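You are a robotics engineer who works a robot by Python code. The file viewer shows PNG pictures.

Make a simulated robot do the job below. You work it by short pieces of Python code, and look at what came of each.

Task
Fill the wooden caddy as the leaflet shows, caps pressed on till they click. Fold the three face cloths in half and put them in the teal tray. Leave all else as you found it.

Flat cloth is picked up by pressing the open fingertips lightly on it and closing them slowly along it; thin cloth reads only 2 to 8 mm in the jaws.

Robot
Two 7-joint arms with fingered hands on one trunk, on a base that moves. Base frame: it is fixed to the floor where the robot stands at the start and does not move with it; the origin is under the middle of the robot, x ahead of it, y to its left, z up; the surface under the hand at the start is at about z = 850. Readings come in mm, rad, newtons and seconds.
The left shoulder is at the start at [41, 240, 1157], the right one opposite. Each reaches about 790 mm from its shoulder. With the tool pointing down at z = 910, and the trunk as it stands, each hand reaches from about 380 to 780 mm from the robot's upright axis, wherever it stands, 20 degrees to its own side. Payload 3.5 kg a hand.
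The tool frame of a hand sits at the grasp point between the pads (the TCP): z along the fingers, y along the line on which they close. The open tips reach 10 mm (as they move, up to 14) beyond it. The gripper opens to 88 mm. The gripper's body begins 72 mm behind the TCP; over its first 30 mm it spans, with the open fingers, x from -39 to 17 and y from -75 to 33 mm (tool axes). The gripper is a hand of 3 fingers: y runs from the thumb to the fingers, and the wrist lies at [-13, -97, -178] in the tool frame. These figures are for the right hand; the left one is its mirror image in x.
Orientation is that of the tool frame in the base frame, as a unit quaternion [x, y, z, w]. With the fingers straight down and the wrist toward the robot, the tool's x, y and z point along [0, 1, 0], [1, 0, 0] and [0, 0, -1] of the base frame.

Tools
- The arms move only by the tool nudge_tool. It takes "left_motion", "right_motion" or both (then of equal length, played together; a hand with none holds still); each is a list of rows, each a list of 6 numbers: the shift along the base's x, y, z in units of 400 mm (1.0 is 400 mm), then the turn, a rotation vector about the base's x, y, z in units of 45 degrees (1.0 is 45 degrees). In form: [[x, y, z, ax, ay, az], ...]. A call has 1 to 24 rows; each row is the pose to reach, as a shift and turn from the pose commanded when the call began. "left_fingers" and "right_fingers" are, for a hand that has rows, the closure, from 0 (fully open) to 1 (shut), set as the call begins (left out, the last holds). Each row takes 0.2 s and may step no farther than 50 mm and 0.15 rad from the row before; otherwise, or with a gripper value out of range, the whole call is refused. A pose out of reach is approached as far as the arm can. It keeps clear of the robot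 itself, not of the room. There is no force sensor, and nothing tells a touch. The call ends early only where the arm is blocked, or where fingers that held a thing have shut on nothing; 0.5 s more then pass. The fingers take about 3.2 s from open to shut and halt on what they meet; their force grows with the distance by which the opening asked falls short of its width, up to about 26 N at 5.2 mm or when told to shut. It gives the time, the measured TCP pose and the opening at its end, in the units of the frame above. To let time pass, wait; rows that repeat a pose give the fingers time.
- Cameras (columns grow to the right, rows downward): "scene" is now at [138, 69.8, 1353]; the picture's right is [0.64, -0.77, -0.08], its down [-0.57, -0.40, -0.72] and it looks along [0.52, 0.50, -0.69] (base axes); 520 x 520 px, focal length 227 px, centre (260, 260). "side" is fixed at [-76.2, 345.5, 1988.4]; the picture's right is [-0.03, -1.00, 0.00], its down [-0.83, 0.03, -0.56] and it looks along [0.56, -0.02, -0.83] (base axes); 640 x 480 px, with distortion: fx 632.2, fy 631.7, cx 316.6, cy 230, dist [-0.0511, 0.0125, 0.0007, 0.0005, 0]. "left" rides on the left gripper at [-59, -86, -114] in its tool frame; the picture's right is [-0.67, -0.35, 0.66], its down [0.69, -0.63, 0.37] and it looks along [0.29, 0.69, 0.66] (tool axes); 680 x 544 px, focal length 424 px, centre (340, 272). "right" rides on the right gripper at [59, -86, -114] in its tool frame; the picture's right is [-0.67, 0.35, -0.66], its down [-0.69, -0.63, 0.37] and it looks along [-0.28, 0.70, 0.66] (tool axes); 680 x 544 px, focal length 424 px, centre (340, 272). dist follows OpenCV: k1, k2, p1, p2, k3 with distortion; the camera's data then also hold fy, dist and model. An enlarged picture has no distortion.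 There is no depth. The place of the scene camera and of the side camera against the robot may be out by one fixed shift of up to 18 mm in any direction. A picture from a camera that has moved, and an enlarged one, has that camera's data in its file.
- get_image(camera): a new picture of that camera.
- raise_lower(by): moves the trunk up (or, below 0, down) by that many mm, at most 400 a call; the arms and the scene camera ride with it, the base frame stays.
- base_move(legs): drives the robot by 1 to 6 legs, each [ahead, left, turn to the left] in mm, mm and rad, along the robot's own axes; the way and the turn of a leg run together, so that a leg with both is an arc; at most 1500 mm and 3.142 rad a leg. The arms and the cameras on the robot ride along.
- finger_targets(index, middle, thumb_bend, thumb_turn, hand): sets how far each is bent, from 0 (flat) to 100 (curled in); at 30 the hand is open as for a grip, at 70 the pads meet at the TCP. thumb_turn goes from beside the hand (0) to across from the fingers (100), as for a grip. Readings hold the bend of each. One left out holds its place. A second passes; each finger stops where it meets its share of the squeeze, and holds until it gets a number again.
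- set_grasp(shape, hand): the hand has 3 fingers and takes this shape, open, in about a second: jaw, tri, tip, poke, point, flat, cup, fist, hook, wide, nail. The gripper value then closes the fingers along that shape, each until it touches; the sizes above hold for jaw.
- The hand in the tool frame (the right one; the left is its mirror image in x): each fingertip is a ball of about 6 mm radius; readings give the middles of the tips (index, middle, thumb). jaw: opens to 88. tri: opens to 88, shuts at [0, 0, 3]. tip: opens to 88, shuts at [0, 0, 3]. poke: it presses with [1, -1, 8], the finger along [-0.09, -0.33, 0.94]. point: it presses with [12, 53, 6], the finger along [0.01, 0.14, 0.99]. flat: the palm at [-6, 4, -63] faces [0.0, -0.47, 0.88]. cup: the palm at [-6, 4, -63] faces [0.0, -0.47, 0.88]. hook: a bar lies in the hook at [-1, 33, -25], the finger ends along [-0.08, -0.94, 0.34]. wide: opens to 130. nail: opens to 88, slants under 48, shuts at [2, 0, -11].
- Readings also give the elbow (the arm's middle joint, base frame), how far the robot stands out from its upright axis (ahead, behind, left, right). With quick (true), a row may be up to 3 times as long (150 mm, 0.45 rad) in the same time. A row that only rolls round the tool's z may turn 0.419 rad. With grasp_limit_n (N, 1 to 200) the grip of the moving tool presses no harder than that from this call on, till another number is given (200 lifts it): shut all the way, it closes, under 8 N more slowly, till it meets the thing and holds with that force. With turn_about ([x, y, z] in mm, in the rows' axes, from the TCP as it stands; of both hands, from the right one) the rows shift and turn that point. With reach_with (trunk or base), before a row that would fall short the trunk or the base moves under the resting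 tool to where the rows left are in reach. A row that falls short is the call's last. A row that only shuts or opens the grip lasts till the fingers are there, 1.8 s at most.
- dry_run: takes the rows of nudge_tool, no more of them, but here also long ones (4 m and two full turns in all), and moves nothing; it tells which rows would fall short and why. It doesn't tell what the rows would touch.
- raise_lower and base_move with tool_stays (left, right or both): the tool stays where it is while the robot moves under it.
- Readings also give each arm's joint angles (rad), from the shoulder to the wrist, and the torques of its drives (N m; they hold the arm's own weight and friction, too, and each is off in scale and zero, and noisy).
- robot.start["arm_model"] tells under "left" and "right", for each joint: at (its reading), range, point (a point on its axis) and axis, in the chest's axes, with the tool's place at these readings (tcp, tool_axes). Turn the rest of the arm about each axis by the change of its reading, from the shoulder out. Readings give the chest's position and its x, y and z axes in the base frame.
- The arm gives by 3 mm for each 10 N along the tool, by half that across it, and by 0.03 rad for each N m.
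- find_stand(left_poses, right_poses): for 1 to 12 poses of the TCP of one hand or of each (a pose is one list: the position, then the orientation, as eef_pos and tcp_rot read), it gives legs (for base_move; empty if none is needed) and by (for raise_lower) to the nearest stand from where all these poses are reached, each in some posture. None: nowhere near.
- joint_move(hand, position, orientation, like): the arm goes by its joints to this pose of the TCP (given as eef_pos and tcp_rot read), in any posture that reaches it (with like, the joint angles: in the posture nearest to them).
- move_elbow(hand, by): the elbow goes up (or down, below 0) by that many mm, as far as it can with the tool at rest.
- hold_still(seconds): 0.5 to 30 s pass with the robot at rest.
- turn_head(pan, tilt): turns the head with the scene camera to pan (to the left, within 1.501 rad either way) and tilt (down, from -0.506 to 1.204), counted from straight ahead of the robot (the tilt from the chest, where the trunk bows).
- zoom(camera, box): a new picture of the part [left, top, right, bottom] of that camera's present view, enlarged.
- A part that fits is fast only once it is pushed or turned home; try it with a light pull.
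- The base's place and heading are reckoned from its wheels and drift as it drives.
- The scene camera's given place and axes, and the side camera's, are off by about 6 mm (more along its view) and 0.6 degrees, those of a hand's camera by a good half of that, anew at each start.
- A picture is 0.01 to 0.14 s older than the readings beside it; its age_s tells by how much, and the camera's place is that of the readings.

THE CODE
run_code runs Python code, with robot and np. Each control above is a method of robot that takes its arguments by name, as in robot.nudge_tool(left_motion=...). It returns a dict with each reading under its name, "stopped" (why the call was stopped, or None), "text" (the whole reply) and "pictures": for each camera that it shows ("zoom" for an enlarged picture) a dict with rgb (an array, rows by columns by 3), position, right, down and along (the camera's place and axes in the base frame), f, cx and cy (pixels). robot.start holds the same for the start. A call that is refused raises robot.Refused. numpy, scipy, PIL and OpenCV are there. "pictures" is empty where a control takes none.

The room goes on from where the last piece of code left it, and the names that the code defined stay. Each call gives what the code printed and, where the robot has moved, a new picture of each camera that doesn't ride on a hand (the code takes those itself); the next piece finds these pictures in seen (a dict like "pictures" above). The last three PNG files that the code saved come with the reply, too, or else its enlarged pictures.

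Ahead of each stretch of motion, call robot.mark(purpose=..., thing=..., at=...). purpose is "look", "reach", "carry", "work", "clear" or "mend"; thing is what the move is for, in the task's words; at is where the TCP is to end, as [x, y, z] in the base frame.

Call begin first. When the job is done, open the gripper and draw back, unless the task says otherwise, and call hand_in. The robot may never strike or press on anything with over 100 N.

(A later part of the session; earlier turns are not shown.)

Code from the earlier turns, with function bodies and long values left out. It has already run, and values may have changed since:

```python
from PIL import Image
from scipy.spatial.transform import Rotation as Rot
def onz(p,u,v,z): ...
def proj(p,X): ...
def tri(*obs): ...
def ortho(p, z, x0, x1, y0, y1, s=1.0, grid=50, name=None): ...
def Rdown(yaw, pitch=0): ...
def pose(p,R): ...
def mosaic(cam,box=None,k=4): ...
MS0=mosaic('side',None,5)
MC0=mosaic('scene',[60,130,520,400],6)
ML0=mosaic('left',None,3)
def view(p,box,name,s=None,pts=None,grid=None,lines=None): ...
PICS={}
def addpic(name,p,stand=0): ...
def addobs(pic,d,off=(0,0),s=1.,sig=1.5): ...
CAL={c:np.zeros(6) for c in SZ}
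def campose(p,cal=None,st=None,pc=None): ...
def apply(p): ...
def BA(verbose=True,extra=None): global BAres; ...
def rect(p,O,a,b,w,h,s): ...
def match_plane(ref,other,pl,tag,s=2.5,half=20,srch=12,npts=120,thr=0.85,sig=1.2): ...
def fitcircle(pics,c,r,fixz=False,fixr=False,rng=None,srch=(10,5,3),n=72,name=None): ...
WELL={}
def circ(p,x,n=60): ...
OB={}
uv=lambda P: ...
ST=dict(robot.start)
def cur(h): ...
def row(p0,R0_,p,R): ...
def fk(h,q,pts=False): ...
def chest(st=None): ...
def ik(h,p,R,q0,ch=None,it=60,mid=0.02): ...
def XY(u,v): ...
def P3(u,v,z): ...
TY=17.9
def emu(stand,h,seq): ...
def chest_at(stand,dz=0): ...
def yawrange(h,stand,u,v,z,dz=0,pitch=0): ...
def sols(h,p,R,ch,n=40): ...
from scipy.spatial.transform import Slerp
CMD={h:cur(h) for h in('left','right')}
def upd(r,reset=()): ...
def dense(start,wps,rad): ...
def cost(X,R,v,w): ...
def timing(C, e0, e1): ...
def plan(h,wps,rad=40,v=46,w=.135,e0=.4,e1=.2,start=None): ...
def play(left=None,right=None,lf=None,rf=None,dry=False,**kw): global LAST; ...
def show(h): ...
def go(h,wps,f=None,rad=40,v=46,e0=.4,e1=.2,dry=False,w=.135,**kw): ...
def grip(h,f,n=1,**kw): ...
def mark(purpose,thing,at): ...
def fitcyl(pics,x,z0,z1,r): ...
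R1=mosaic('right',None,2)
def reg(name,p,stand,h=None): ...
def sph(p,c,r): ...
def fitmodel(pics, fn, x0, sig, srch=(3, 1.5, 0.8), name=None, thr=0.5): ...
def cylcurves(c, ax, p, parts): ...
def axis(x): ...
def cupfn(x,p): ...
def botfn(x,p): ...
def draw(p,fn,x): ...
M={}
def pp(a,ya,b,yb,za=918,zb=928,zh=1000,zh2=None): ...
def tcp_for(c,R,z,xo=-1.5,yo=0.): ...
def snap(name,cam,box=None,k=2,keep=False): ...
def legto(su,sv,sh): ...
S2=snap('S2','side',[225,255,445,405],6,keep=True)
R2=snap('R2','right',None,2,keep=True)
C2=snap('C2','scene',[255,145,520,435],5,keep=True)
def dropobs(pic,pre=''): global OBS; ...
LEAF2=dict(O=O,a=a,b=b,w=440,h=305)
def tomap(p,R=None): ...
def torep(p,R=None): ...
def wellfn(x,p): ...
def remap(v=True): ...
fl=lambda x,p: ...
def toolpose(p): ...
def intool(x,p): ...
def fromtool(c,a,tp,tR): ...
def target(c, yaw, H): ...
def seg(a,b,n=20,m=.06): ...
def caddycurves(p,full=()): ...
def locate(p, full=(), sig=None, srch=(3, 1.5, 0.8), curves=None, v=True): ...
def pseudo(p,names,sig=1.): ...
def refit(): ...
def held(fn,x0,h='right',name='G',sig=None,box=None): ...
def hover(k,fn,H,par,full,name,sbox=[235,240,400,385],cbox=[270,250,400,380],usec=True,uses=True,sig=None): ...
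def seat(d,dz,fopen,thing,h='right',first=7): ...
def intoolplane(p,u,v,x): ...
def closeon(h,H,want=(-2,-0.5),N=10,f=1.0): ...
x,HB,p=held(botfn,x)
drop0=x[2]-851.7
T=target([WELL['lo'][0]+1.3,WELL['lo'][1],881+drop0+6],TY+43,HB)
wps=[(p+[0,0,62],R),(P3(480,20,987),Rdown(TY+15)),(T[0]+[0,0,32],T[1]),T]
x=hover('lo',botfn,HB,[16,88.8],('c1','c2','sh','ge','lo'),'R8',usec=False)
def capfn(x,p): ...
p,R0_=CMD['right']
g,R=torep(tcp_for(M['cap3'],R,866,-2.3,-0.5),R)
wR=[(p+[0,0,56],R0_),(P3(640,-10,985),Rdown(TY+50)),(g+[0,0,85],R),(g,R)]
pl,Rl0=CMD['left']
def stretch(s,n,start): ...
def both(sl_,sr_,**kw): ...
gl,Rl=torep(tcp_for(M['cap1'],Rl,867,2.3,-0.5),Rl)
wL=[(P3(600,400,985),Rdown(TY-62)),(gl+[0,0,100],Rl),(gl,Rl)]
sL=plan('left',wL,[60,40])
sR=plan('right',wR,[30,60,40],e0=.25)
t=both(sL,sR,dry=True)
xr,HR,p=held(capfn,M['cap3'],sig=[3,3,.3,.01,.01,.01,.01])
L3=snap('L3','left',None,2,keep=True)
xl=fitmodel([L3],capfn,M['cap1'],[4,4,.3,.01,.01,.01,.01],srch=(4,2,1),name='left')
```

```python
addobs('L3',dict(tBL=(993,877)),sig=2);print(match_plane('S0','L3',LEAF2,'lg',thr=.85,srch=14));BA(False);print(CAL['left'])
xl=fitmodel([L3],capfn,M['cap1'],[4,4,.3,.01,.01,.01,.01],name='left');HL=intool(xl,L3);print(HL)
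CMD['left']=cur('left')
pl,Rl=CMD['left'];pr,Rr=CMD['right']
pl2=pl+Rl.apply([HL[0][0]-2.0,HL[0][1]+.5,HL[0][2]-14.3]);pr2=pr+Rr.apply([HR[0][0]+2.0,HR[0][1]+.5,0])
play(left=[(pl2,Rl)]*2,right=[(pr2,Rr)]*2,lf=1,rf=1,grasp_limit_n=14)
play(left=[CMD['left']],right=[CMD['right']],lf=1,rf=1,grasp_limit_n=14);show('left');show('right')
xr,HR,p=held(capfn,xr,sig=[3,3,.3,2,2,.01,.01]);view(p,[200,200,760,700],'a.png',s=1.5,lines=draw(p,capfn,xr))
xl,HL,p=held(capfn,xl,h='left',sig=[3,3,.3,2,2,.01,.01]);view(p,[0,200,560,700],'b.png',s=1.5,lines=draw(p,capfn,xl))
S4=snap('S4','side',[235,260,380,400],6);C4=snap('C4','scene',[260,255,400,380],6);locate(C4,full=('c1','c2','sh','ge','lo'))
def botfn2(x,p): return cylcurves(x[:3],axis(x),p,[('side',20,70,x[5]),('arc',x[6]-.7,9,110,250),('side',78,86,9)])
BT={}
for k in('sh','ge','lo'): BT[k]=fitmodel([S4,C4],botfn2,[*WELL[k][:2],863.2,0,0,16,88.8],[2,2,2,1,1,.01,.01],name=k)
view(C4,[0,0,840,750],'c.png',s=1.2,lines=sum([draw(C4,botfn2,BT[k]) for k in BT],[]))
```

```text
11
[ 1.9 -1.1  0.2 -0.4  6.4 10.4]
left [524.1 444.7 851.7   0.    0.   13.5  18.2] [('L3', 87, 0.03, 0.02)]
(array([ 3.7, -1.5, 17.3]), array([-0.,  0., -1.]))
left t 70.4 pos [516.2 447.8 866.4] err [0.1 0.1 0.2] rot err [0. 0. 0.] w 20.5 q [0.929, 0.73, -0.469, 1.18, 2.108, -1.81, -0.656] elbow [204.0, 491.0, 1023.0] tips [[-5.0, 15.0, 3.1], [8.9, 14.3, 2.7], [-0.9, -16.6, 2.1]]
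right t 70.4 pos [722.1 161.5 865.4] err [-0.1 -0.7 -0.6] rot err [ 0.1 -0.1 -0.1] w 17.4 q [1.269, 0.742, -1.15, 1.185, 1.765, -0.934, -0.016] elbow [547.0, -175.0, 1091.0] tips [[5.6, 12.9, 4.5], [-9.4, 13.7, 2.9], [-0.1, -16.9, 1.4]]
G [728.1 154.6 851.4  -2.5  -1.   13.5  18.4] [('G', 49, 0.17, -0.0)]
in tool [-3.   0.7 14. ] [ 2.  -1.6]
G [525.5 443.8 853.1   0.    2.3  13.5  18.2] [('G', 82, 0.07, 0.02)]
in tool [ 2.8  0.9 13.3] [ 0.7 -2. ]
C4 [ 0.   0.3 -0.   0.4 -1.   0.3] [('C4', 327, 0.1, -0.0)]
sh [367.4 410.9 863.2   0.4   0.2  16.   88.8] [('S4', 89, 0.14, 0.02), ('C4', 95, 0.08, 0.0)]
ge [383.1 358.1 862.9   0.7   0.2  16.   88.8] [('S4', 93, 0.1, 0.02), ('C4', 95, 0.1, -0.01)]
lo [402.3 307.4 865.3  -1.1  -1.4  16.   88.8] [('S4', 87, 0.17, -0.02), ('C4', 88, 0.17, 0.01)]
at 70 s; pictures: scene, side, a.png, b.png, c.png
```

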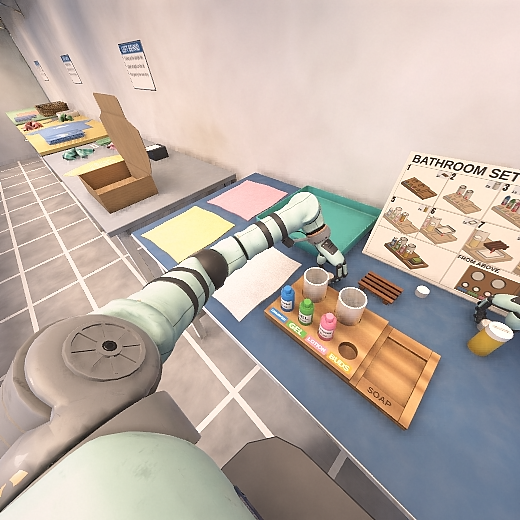

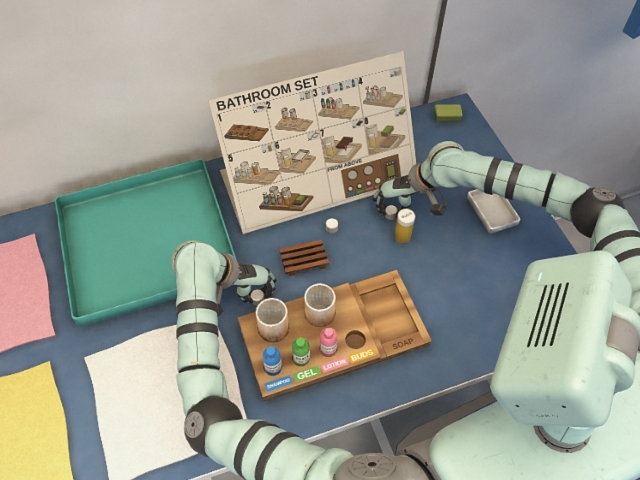

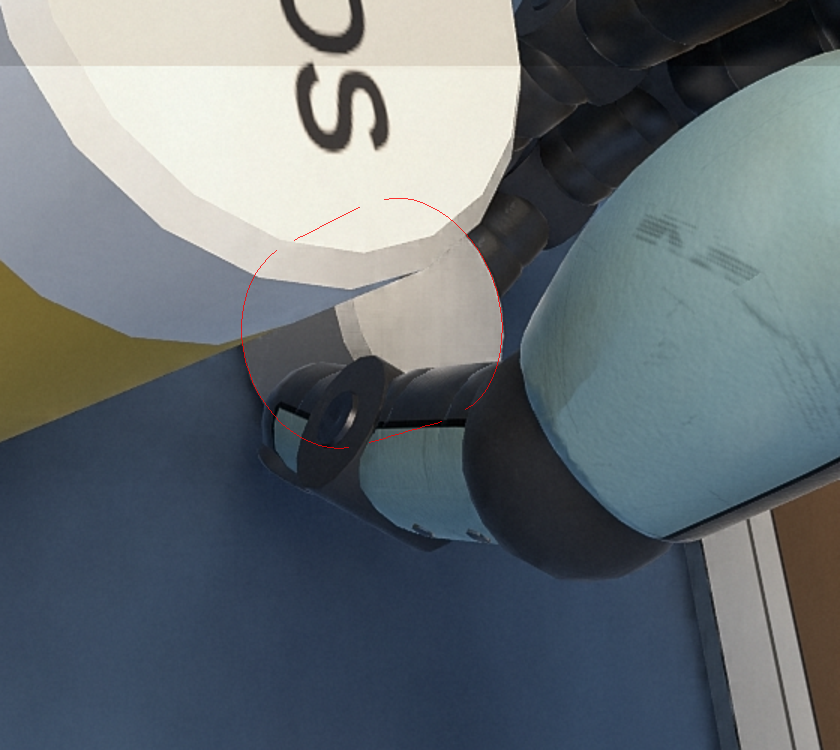

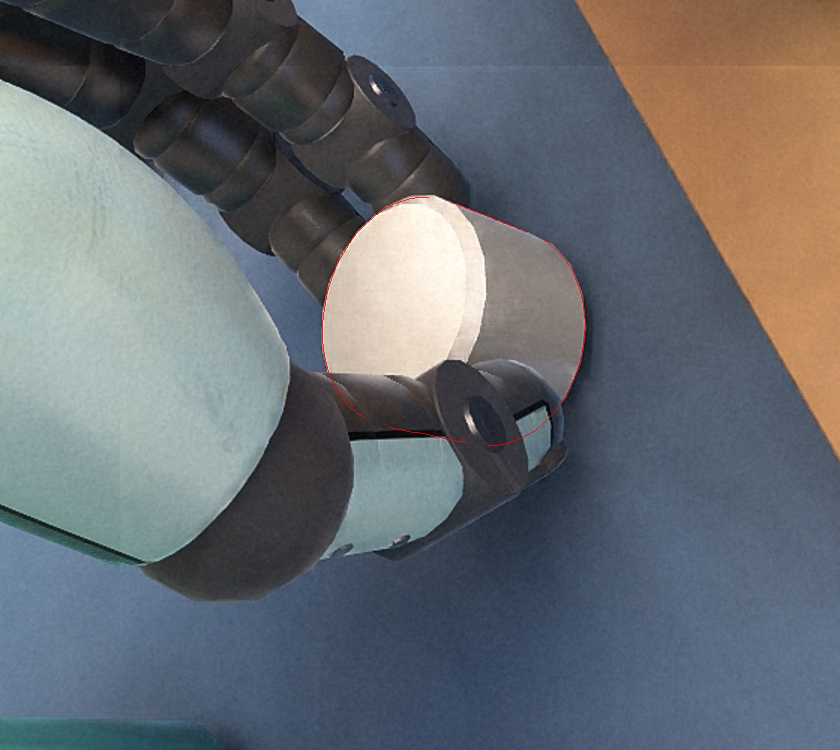

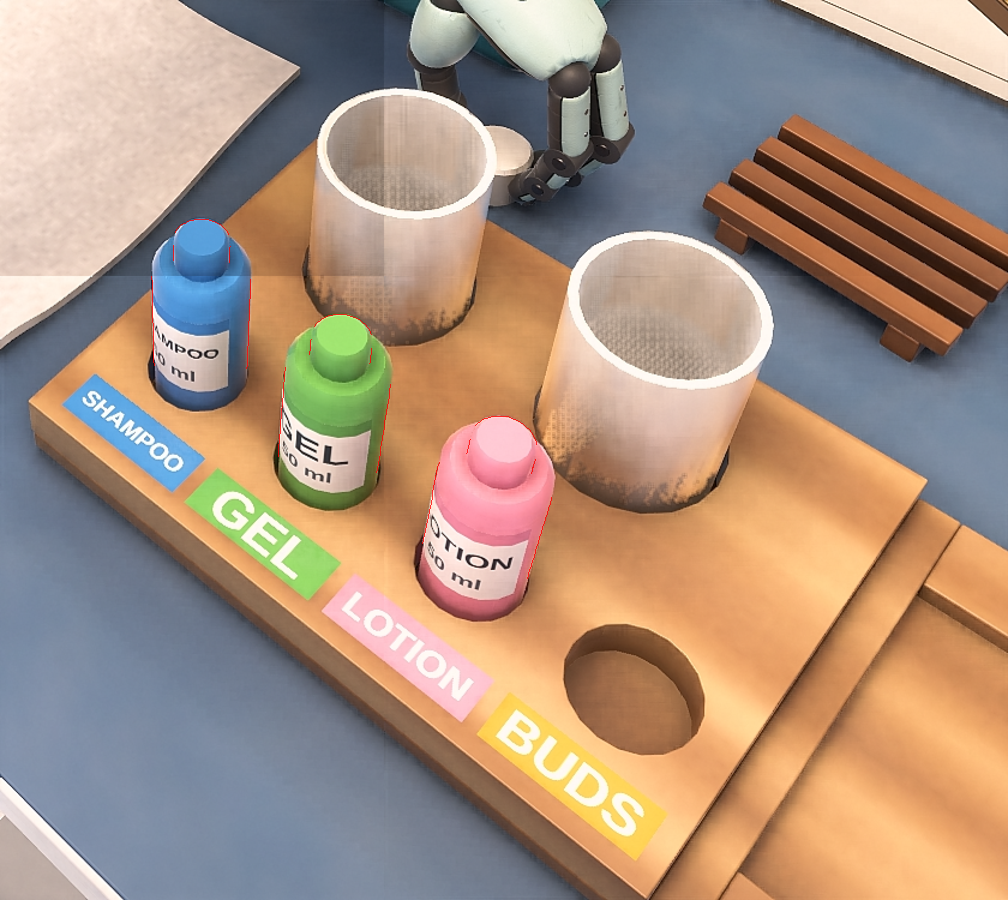

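```python
def capfn3(x,p): return cylcurves(x[:3],axis(x),p,[('arc',x[5],13.5,-80,80),('arc',x[6],x[7],-80,80),('arc',x[6],x[7],150,210),('side',2,15,13.5),('arc',0,13.5,-75,75)])
y=fitmodel([L3],capfn3,[*M['cap1'][:3],0,0,16.6,18.3,12.0],[2,2,.2,.01,.01,1,1,1],name='prof',srch=(1,.6),thr=.2)
CP=y[5:]
def capfn(x,p): return cylcurves(x[:3],axis(x),p,[('arc',CP[0],13.5,-80,80),('arc',CP[1],CP[2],-80,80),('arc',CP[1],CP[2],150,210),('side',2,15,13.5),('arc',0,13.5,-75,75)])
R7=PICS['R7'];R8=PICS['R8']
def bprof(x,p): return cylcurves(x[:3],axis(x),p,[('side',20,68,16),('arc',x[5],x[6],0,354),('side',78,86,9),('arc',x[7],9,-70,70)])
y=fitmodel([R7,S4,C4],bprof,[*BT['sh'][:5],88.9,8.3,76],[1,1,.05,1,1,1,1,2],name='bprof',srch=(1.2,.6),thr=.2);BP=y[5:]
view(R7,[300,80,640,360],'a.png',s=3,lines=draw(R7,bprof,y))
def botfn2(x,p): return cylcurves(x[:3],axis(x),p,[('side',20,68,16),('arc',BP[0],BP[1],0,354),('side',78,86,9)])
for k in('sh','ge','lo'):
    BT[k]=fitmodel([S4,C4],botfn2,[*WELL[k][:2],863.2,0,0],[2,2,.2,1,1],name=k,srch=(2,1,.6));print('  neck top',BT[k][:3]+axis(BT[k])*BP[0])
view(C4,[100,150,500,550],'b.png',s=2.5,lines=sum([draw(C4,botfn2,BT[k]) for k in BT],[]))
xl,HL,p=held(capfn,xl[:5],h='left',sig=[3,3,1,3,3]);view(p,[0,200,560,700],'c.png',s=1.5,lines=draw(p,capfn,xl))
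neck=lambda k:BT[k][:3]+axis(BT[k])*BP[0]
TL=target(neck('sh')+[0,0,5],TY-40,HL);TR=target(neck('lo')+[1,0,5],TY+42,(np.array([-2.5,.3,14.]),np.array([0,0,-1.])))
pl,Rl=CMD['left'];pr,Rr=CMD['right']
wL=[(pl+[0,0,128],Rl),(TL[0]+[0,0,24],TL[1]),TL];wR=[(pr+[0,0,115],Rr),(TR[0]+[0,0,24],TR[1]),TR]
sL=plan('left',wL,[25,20],e0=.2);sR=plan('right',wR,[30,20],e0=.2);print(both(sL,sR,dry=True))
```

```text
prof [524.1 444.7 851.5   0.    0.   17.5  19.   12. ] [('L3', 122, 0.04, 0.01)]
bprof [367.3 410.7 863.2   0.5   0.4  88.9   8.4  78.2] [('R7', 150, 0.11, -0.02), ('S4', 121, 0.13, 0.07), ('C4', 128, 0.06, 0.01)]
sh [367.5 410.8 863.2   0.4   0.3] [('S4', 90, 0.13, 0.09), ('C4', 104, 0.08, -0.0)]
  neck top [368.1 411.2 952.1]
ge [383.  358.1 863.    0.7   0.2] [('S4', 86, 0.08, 0.02), ('C4', 101, 0.09, -0.06)]
  neck top [384.2 358.3 952. ]
lo [401.8 306.5 862.5   0.1   0.2] [('S4', 102, 0.15, -0.05), ('C4', 117, 0.12, 0.08)]
  neck top [402.  306.8 951.5]
G [524.1 444.9 854.3   3.8  -0.5] [('G', 111, 0.05, -0.01)]
in tool [ 1.9 -0.6 12.1] [3.1 2. ]
every row is in reach
left fingertips at the last pose, as now bent (base frame): [[374.0, 401.0, 966.0], [379.0, 414.0, 967.0], [345.0, 417.0, 966.0]]
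right fingertips at the last pose, as now bent (base frame): [[398.0, 324.0, 967.0], [410.0, 318.0, 968.0], [387.0, 295.0, 969.0]]
at 70 s; pictures: scene, side, a.png, b.png, c.png
```

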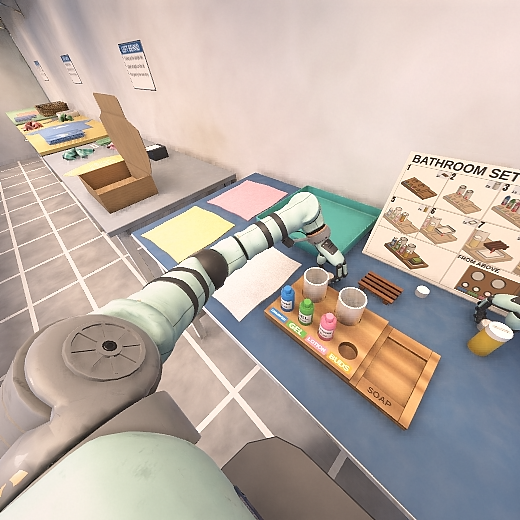

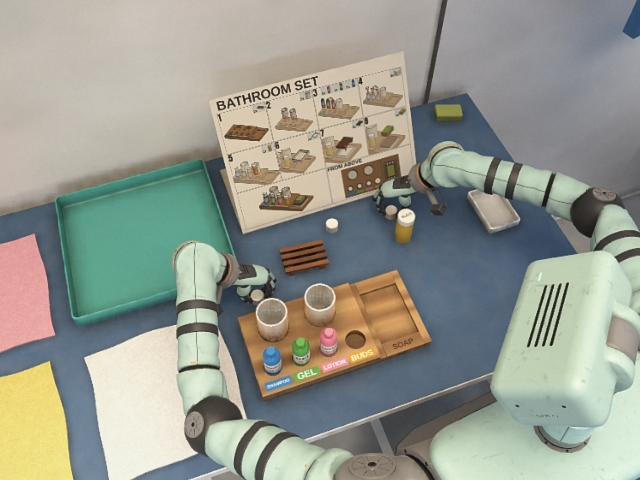

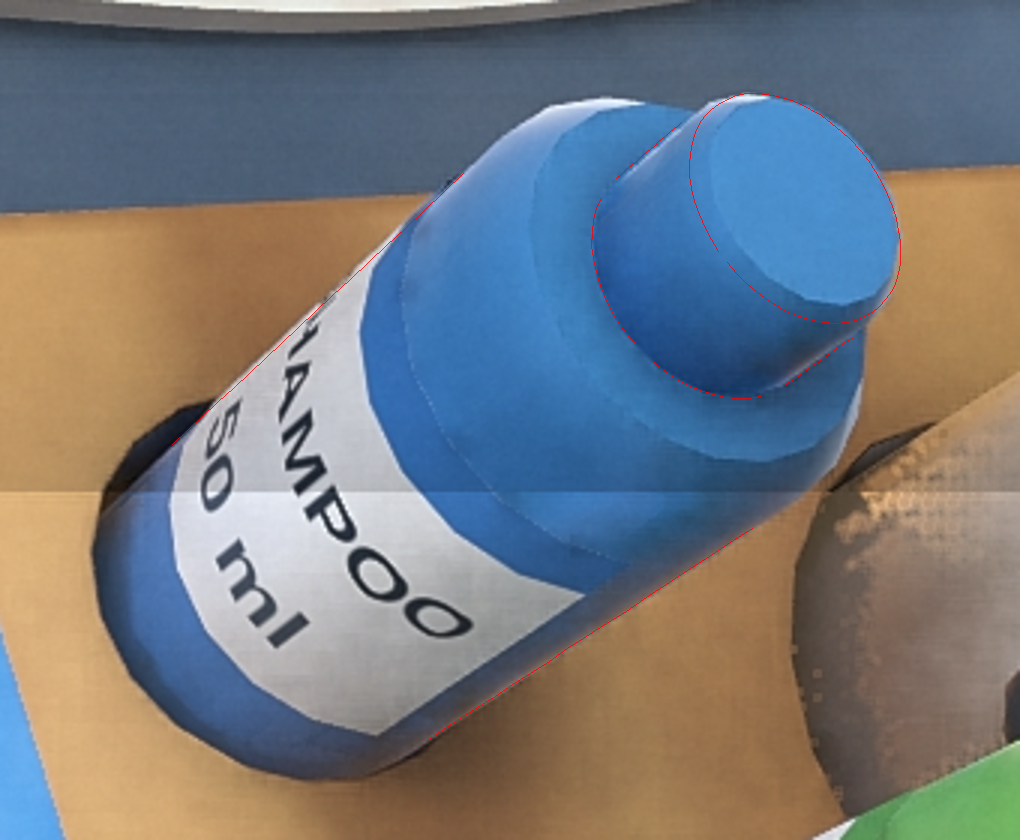

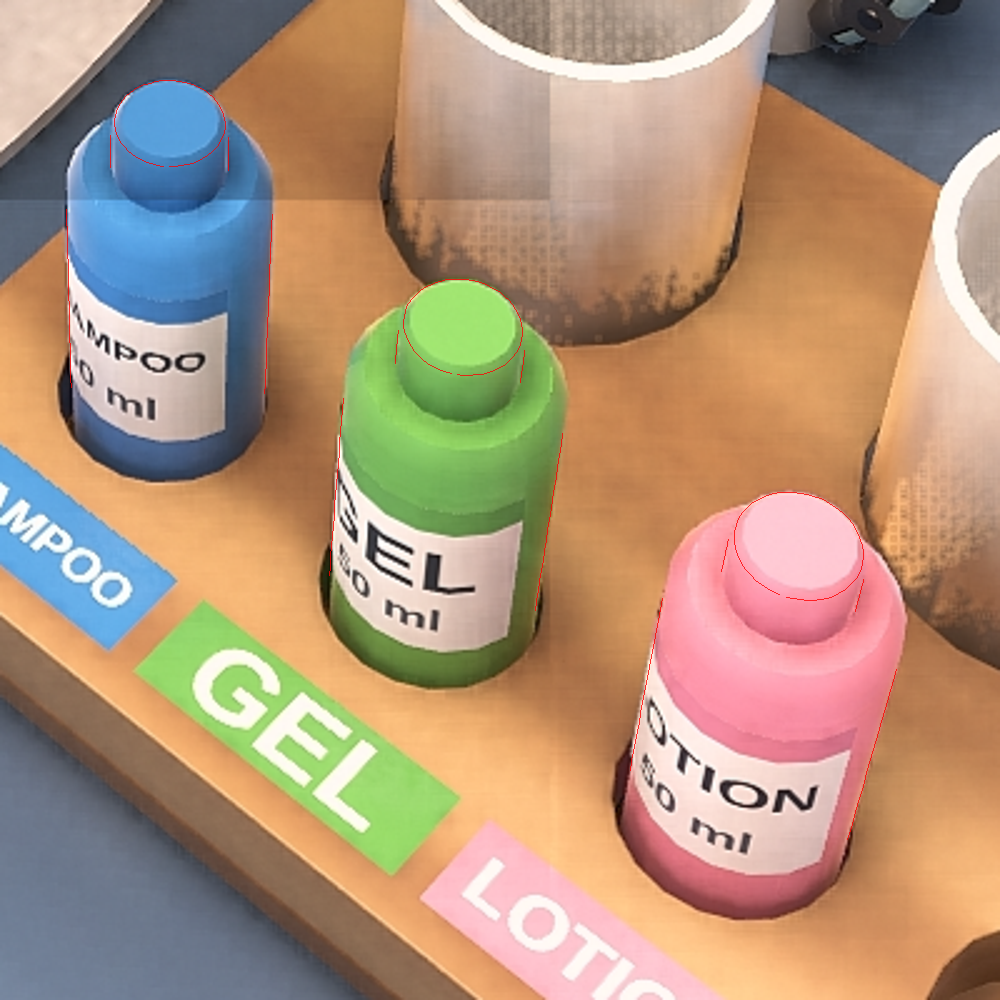

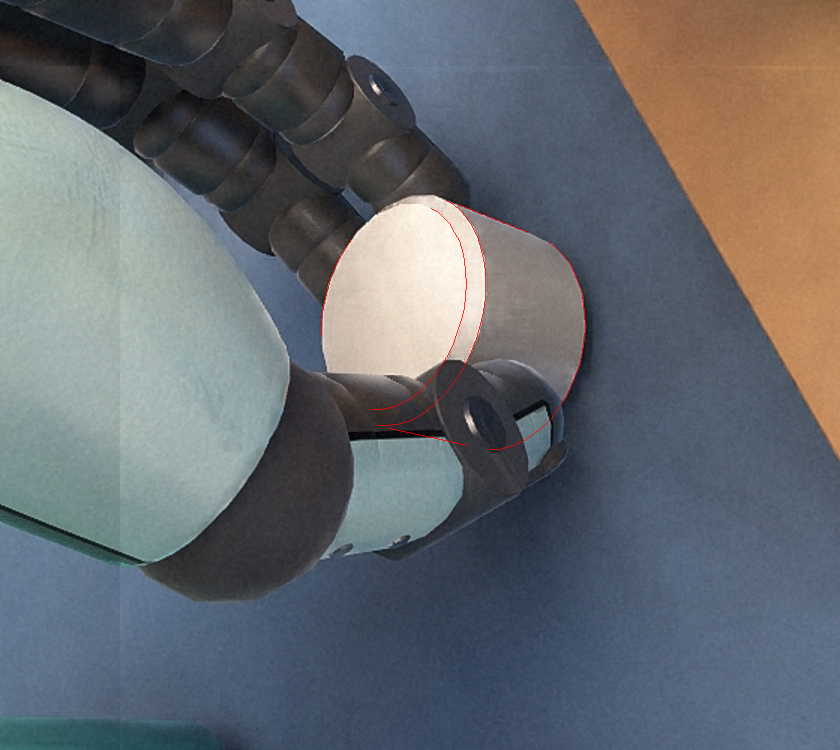

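```python
mark('carry','caps',TR[0])
both(sL,sR)
FULL=('c1','c2','sh','ge','lo')
R9=snap('R9','right',[0,0,480,544],3,keep=True);L4=snap('L4','left',[200,0,680,544],3,keep=True);S5=snap('S5','side',[235,280,360,400],6);C5=snap('C5','scene',[260,255,380,375],6)
for p in(R9,L4,C5): locate(p,full=FULL)
view(R9,[0,0,1440,1632],'a.png',s=.6,lines=[proj(R9,c) for c in caddycurves(R9,FULL)]);view(L4,[0,0,1440,1632],'b.png',s=.6,lines=[proj(L4,c) for c in caddycurves(L4,FULL)])
Image.fromarray(np.hstack([S5['rgb'],C5['rgb']])).save('c.png')
```

```text
left t 73.7 pos [360.9 411.9 969.4] err [-0.4  0.8  0.2] rot err [ 0.1 -0.  -0.5] w 19.7 q [0.34, 1.293, -0.098, 2.327, 1.717, -1.363, 0.461] elbow [3.0, 549.0, 1077.0] tips [[-4.6, 13.8, 2.8], [10.0, 14.3, 3.0], [0.5, -17.5, 1.8]]
right t 73.7 pos [395.3 310.2 970.8] err [-0.6 -0.4  0.3] rot err [-0.1  0.  -0. ] w 17.4 q [1.78, 0.354, -1.422, 1.857, 1.389, -1.452, 1.798] elbow [516.0, -18.0, 1197.0] tips [[5.6, 12.9, 4.5], [-9.4, 13.7, 2.9], [-0.1, -16.9, 1.4]]
R9 [-0.   0.4 -0.1 -0.1 -1.6 -0.4] [('R9', 282, 0.12, -0.04)]
L4 [ 0.2  0.4  0.4 -0.8 -0.3  0. ] [('L4', 326, 0.11, 0.01)]
C5 [ 0.1  0.5 -0.3  3.3 -2.5  1.8] [('C5', 299, 0.11, -0.01)]
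at 74 s; pictures: scene, side, a.png, b.png, c.png
```

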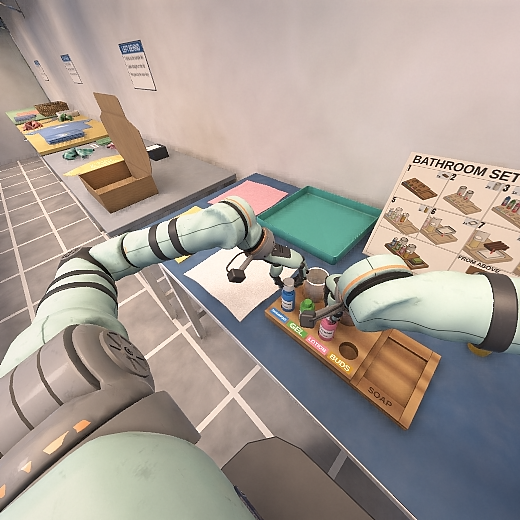

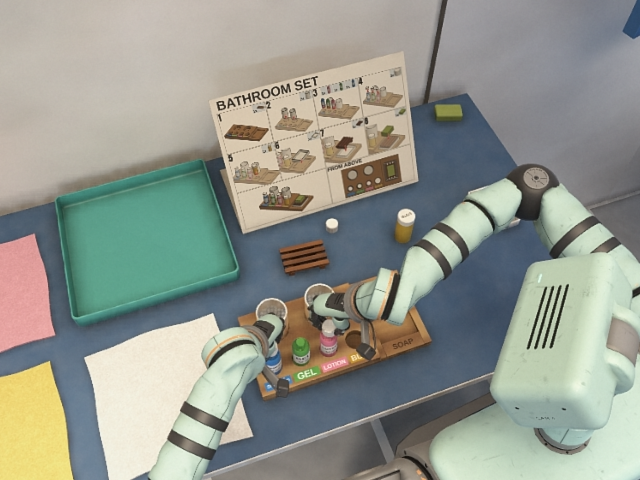

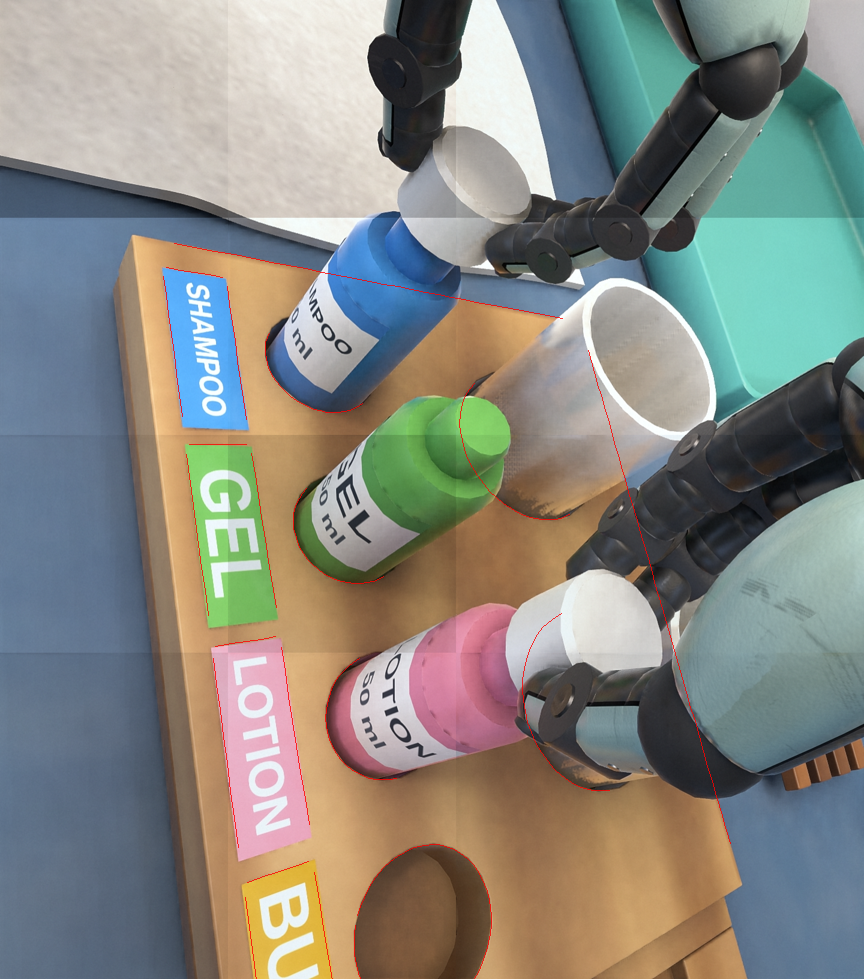

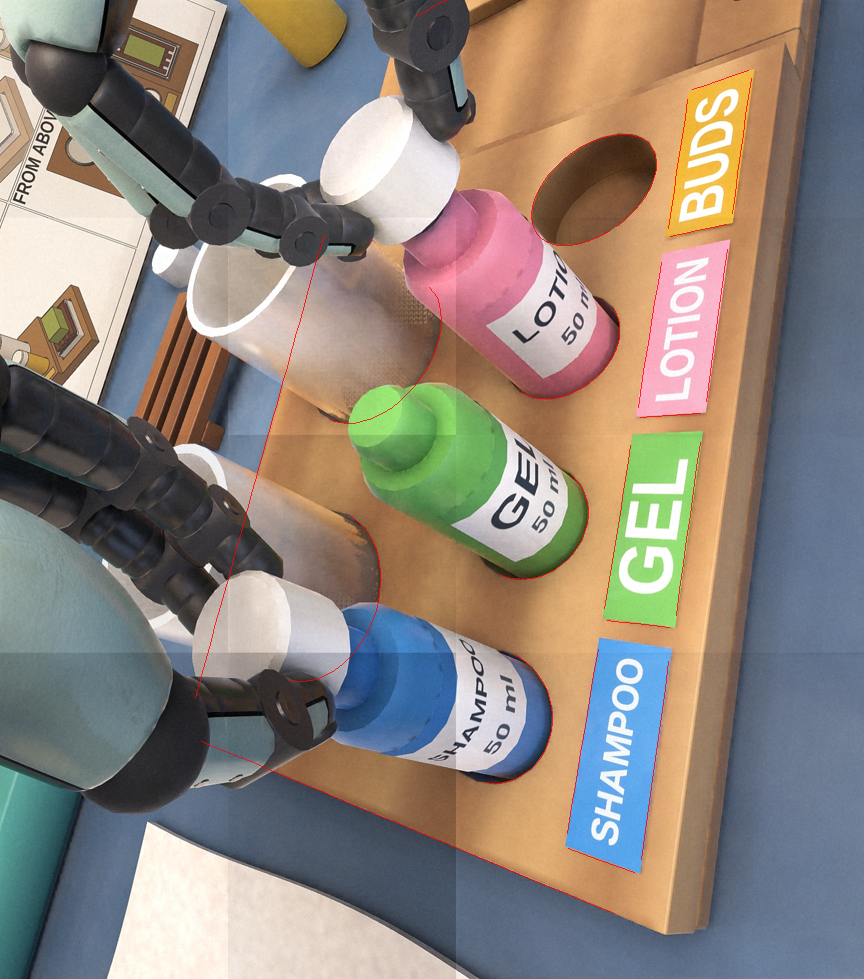

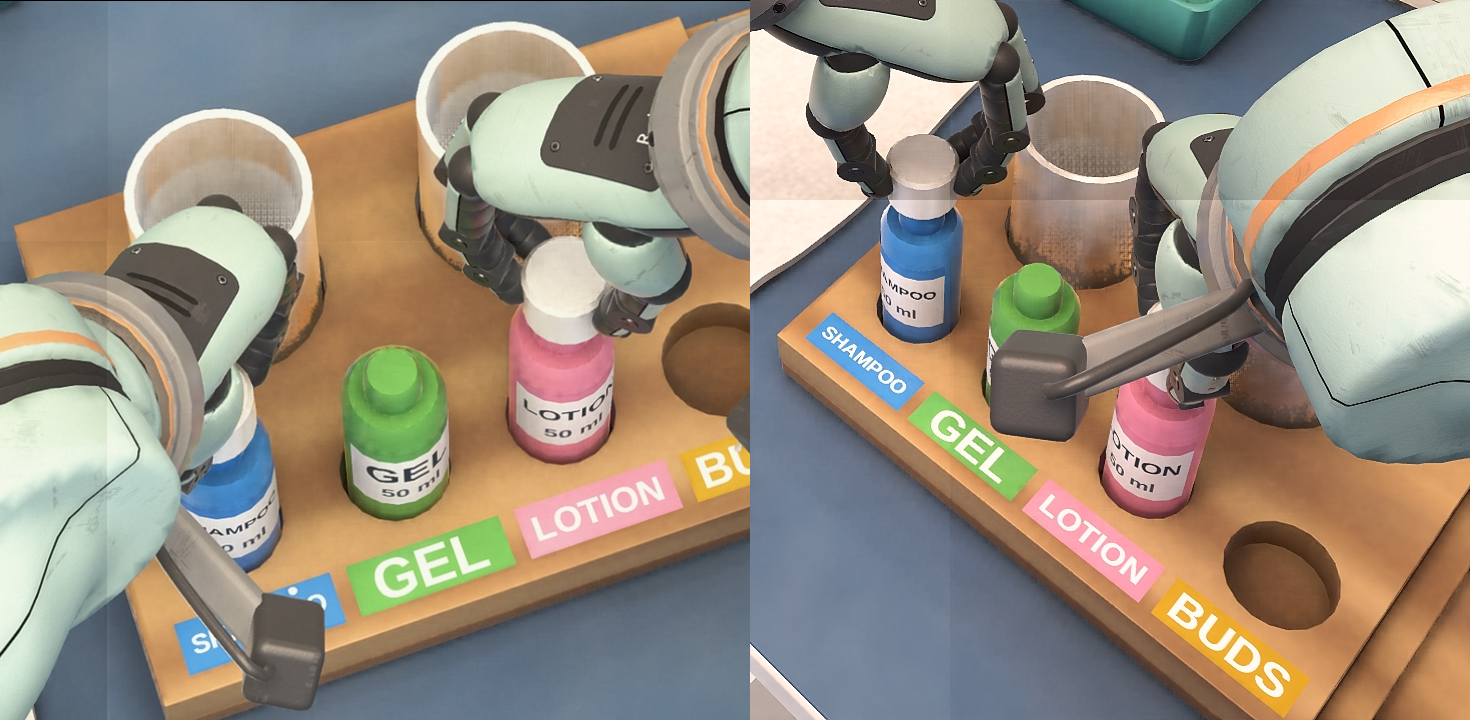

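```python
def botfn3(x,p): return cylcurves(x[:3],axis(x),p,[('side',22,70,15.9),('side',79,85,8.9),('arc',78.1,9,-70,70),('arc',78,13,-70,70)])
def botfn4(x,p): return cylcurves(x[:3],axis(x),p,[('side',22,70,15.9),('side',79,85,8.9),('arc',78.1,9,-70,70)])
for k in('sh','ge','lo'):
    BT[k]=fitmodel([R9,L4],botfn4,BT[k],[2,2,.5,1,1],name=k,srch=(1.5,.8,.5));print('  neck top',BT[k][:3]+axis(BT[k])*90)
neck=lambda k:BT[k][:3]+axis(BT[k])*90
cl=fitmodel([R9,L4,C5],capfn,fromtool(*HL,*toolpose(L4)),[3,3,3,4,4],name='cap left',srch=(2,1,.6),thr=.3)
cr=fitmodel([R9,L4,S5],capfn,fromtool(np.array([-2.5,.3,14.]),np.array([0,0,-1.]),*toolpose(R9)),[3,3,3,4,4],name='cap right',srch=(2.5,1,.6),thr=.3)
print('off L',cl[:3]-neck('sh'),'off R',cr[:3]-neck('lo'))
for p,n,bx in((R9,'a.png',[450,150,1250,1350]),(L4,'b.png',[250,100,1050,1350])):
    view(p,bx,n,s=.9,lines=draw(p,capfn,cl)+draw(p,capfn,cr)+sum([draw(p,botfn4,BT[k]) for k in BT],[]))
```

```text
sh [367.2 410.8 863.8   0.4   0.1] [('R9', 95, 0.07, 0.02), ('L4', 84, 0.13, -0.02)]
  neck top [367.9 410.9 953.8]
ge [383.  357.7 863.6   0.6   0.3] [('R9', 95, 0.08, -0.0), ('L4', 95, 0.1, 0.02)]
  neck top [384.  358.1 953.6]
lo [401.6 306.6 863.6   0.1  -0.1] [('R9', 78, 0.17, -0.05), ('L4', 89, 0.04, 0.0)]
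  neck top [401.7 306.5 953.6]
cap left [368.6 411.6 956.8  -0.5   0.2] [('R9', 106, 0.06, 0.03), ('L4', 118, 0.15, 0.12), ('C5', 107, 0.19, -0.18)]
cap right [401.8 305.2 958.4   1.9   1.8] [('R9', 108, 0.08, -0.03), ('L4', 119, 0.06, 0.0), ('S5', 114, 0.15, 0.09)]
off L [0.6 0.7 3. ] off R [ 0.2 -1.3  4.8]
at 74 s; pictures: a.png, b.png
```

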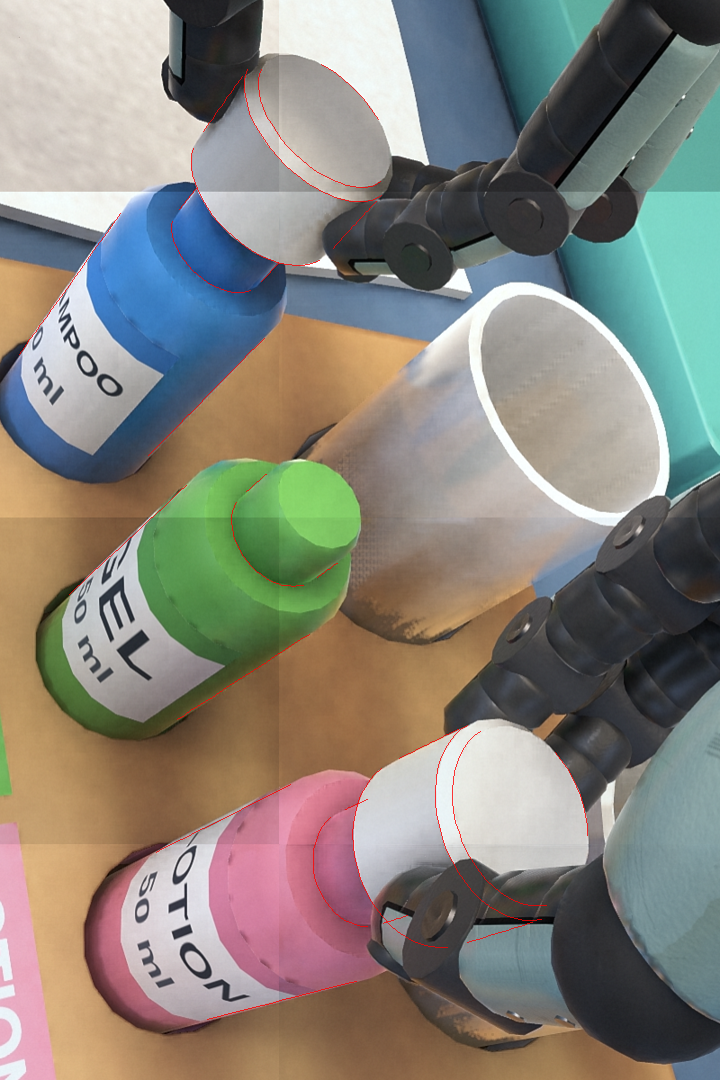

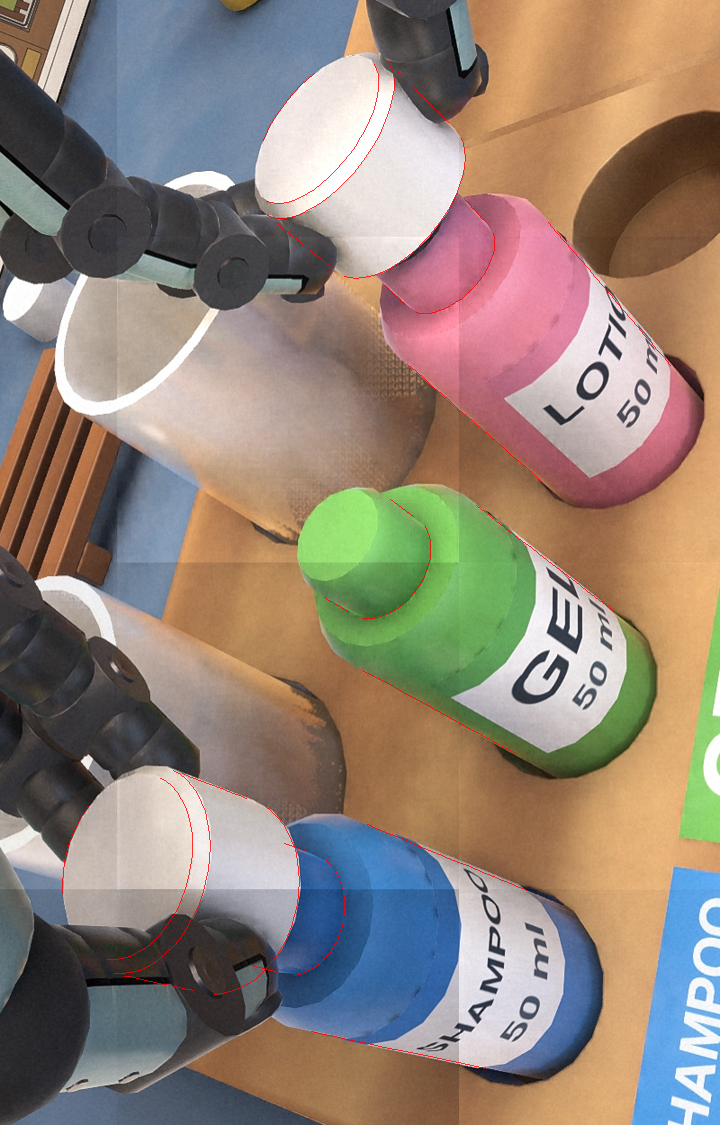

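```python
def fixpose(h,c,goal):
    # pose that levels the held thing (fit c, map) and puts its bottom centre at goal
    p,R=CMD[h];a=axis(c);ax=np.cross(a,[0,0,1.]);D=Rot.from_rotvec(ax)
    cb=torep(c[:3]);pm=cur(h)[0];return p+(torep(goal)+D.apply(pm-cb)-pm),D*R
def capseq(h,c,k,over):
    n=neck(k);A=fixpose(h,c,n+[0,0,2.0]);return [A,A,(A[0]-[0,0,4],A[1]),(A[0]-[0,0,8],A[1]),(A[0]-[0,0,11.5],A[1]),(A[0]-[0,0,14+over],A[1])]
sL=capseq('left',cl,'sh',0);sR=capseq('right',cr,'lo',0)
mark('work','caps',sR[-1][0])
tq0={h:np.array(ST[h+'_joint torques']) for h in('left','right')}
play(left=sL,right=sR);show('left');show('right')
def capcheck(c1,c2,ks=('sh','lo'),dz=(0,0)):
    Rr=snap('Rx','right',[60,0,480,500],3);Ll=snap('Lx','left',[220,0,640,500],3)
    for p in(Rr,Ll): locate(p,full=FULL,v=False)
    out=[];ls={0:[],1:[]}
    for k,c,d in zip(ks,(c1,c2),dz):
        b=fitmodel([Rr,Ll],botfn5,BT[k]+[0,0,d,0,0],[1.5,1.5,3,1,1],srch=(2,1,.5));c=fitmodel([Rr,Ll],capfn,c,[3,3,5,4,4],srch=(3,1.5,.6),thr=.3)
        print(k,'bottle',b,'cap',c,'gap to shoulder %.1f'%((c[:3]-b[:3])@axis(b)-78.1));out.append(c)
        for i,p in enumerate((Rr,Ll)): ls[i]+=draw(p,capfn,c)+draw(p,botfn5,b)
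    view(Rr,[0,0,1260,1500],'a.png',s=.65,lines=ls[0]);view(Ll,[0,0,1260,1500],'b.png',s=.65,lines=ls[1]);return out
# label edges give the bottle's height
def labfn(x,p): return cylcurves(x[:3],axis(x),p,[('arc',x[5],16.2,-30,30),('arc',x[6],16.2,-30,30)])
y=fitmodel([R9,L4],labfn,[*BT['ge'],27,59],[.01]*5+[3,3],name='label');LH=y[5:]
def botfn5(x,p): return cylcurves(x[:3],axis(x),p,[('side',22,68,15.9),('arc',LH[0],16.2,-30,30),('arc',LH[1],16.2,-30,30)])
cl,cr=capcheck(np.r_[neck('sh')-[0,0,10.5],0,0],np.r_[neck('lo')-[0,0,10.5],0,0])
```

```text
left t 75.4 pos [360.2 410.6 955.1] err [-0.6  0.3  0.9] rot err [ 0.2 -0.1 -0.4] w 19.7 q [0.325, 1.269, -0.127, 2.323, 1.67, -1.354, 0.452] elbow [3.0, 547.0, 1069.0] tips [[-4.6, 13.8, 2.8], [10.0, 14.3, 3.0], [0.9, -16.9, 1.5]]
right t 75.4 pos [394.9 311.3 955. ] err [-0.5 -0.1  1.3] rot err [-0.1 -0.   0.1] w 17.4 q [1.747, 0.339, -1.456, 1.873, 1.285, -1.454, 1.843] elbow [516.0, -16.0, 1184.0] tips [[5.6, 12.9, 4.5], [-9.4, 13.7, 2.9], [-0.1, -16.9, 1.4]]
label [383.  357.7 863.6   0.6   0.3  28.3  59.7] [('R9', 20, 0.06, -0.02), ('L4', 20, 0.05, -0.0)]
sh bottle [367.2 410.1 863.7   0.3   0.4] cap [367.7 410.5 942.8  -0.1  -0.1] gap to shoulder 1.1
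lo bottle [400.9 306.8 863.2   0.8  -0.3] cap [402.  306.6 942.8   0.1   0. ] gap to shoulder 1.5
at 75 s; pictures: scene, side, a.png, b.png
```

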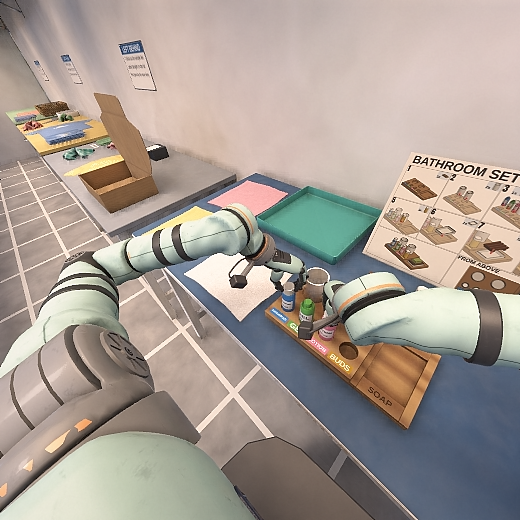

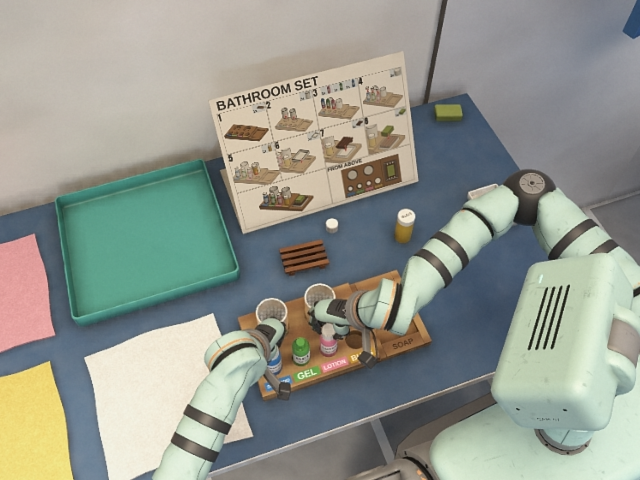

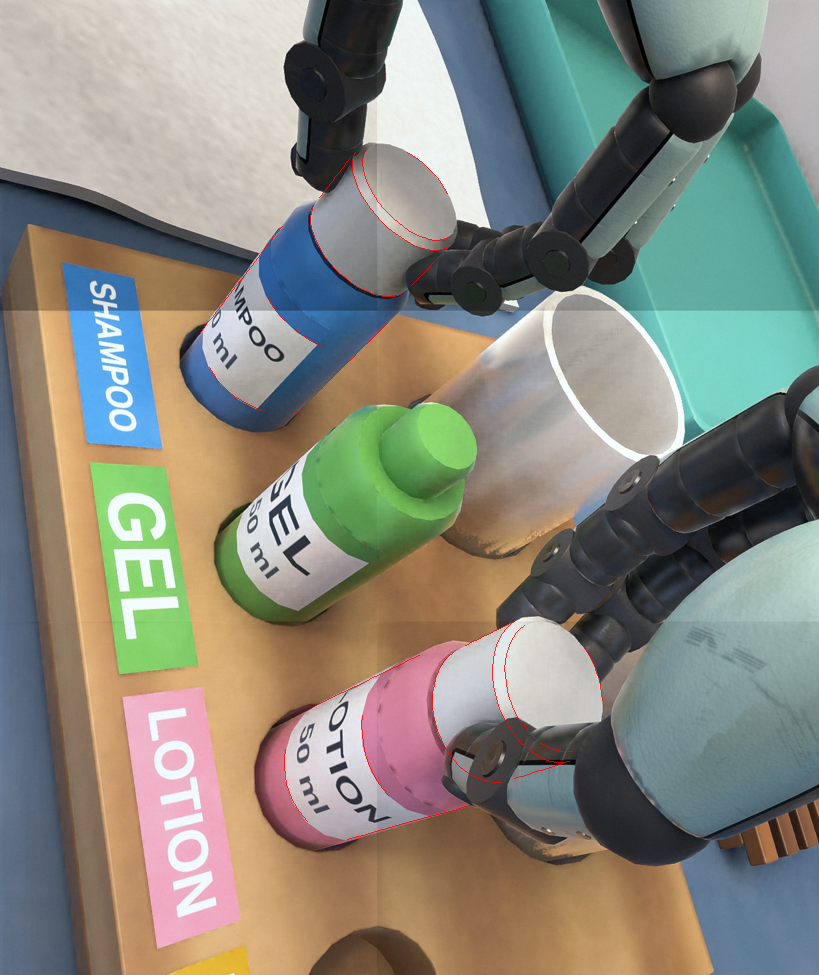

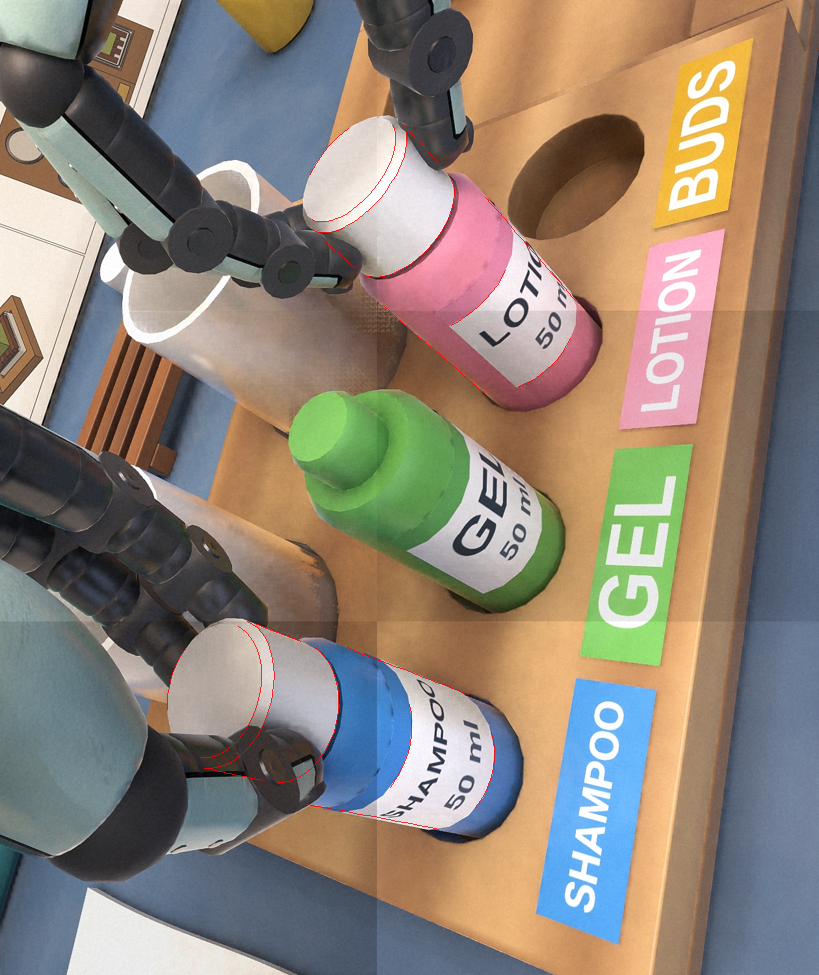

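```python
def shift(h,ds): p,R=CMD[h];return [(p+np.array(d,float),R) for d in ds]
ds=[[0,0,0],[0,0,-2],[0,0,-4],[0,0,-6],[0,0,-7]]
play(left=shift('left',ds),right=shift('right',ds),lf=1,rf=1,grasp_limit_n=22);show('left');show('right')
for h in tq0: print(h,np.array(ST[h+'_joint torques'])-tq0[h])
cl,cr=capcheck(cl,cr)
```

```text
left t 76.4 pos [360.1 409.7 953.6] err [-0.7 -0.6  6.4] rot err [ 0.4 -0.3 -0.4] w 17.9 q [0.321, 1.26, -0.133, 2.316, 1.66, -1.349, 0.44] elbow [3.0, 546.0, 1066.0] tips [[-4.8, 13.2, 3.0], [9.3, 13.6, 2.4], [1.9, -16.2, 1.6]]
right t 76.4 pos [394.2 310.8 953.6] err [-1.2 -0.6  6.9] rot err [ 0.1 -0.2 -0. ] w 15.7 q [1.74, 0.333, -1.457, 1.866, 1.274, -1.45, 1.841] elbow [516.0, -16.0, 1182.0] tips [[8.2, 12.8, 2.9], [-9.4, 13.7, 2.9], [0.0, -16.2, 1.7]]
left [-3.5 -1.6 -5.8 -1.6  0.  -1.6 -0.1]
right [-5.7 -2.9 -4.6  0.7  1.5  0.5 -0.1]
sh bottle [367.2 410.1 863.7   0.4   0.5] cap [367.9 410.4 942.7   0.1   0. ] gap to shoulder 0.9
lo bottle [400.8 306.8 863.5   0.6  -0.2] cap [401.5 306.9 942.6  -0.2  -0.2] gap to shoulder 1.1
at 76 s; pictures: scene, side, a.png, b.png
```

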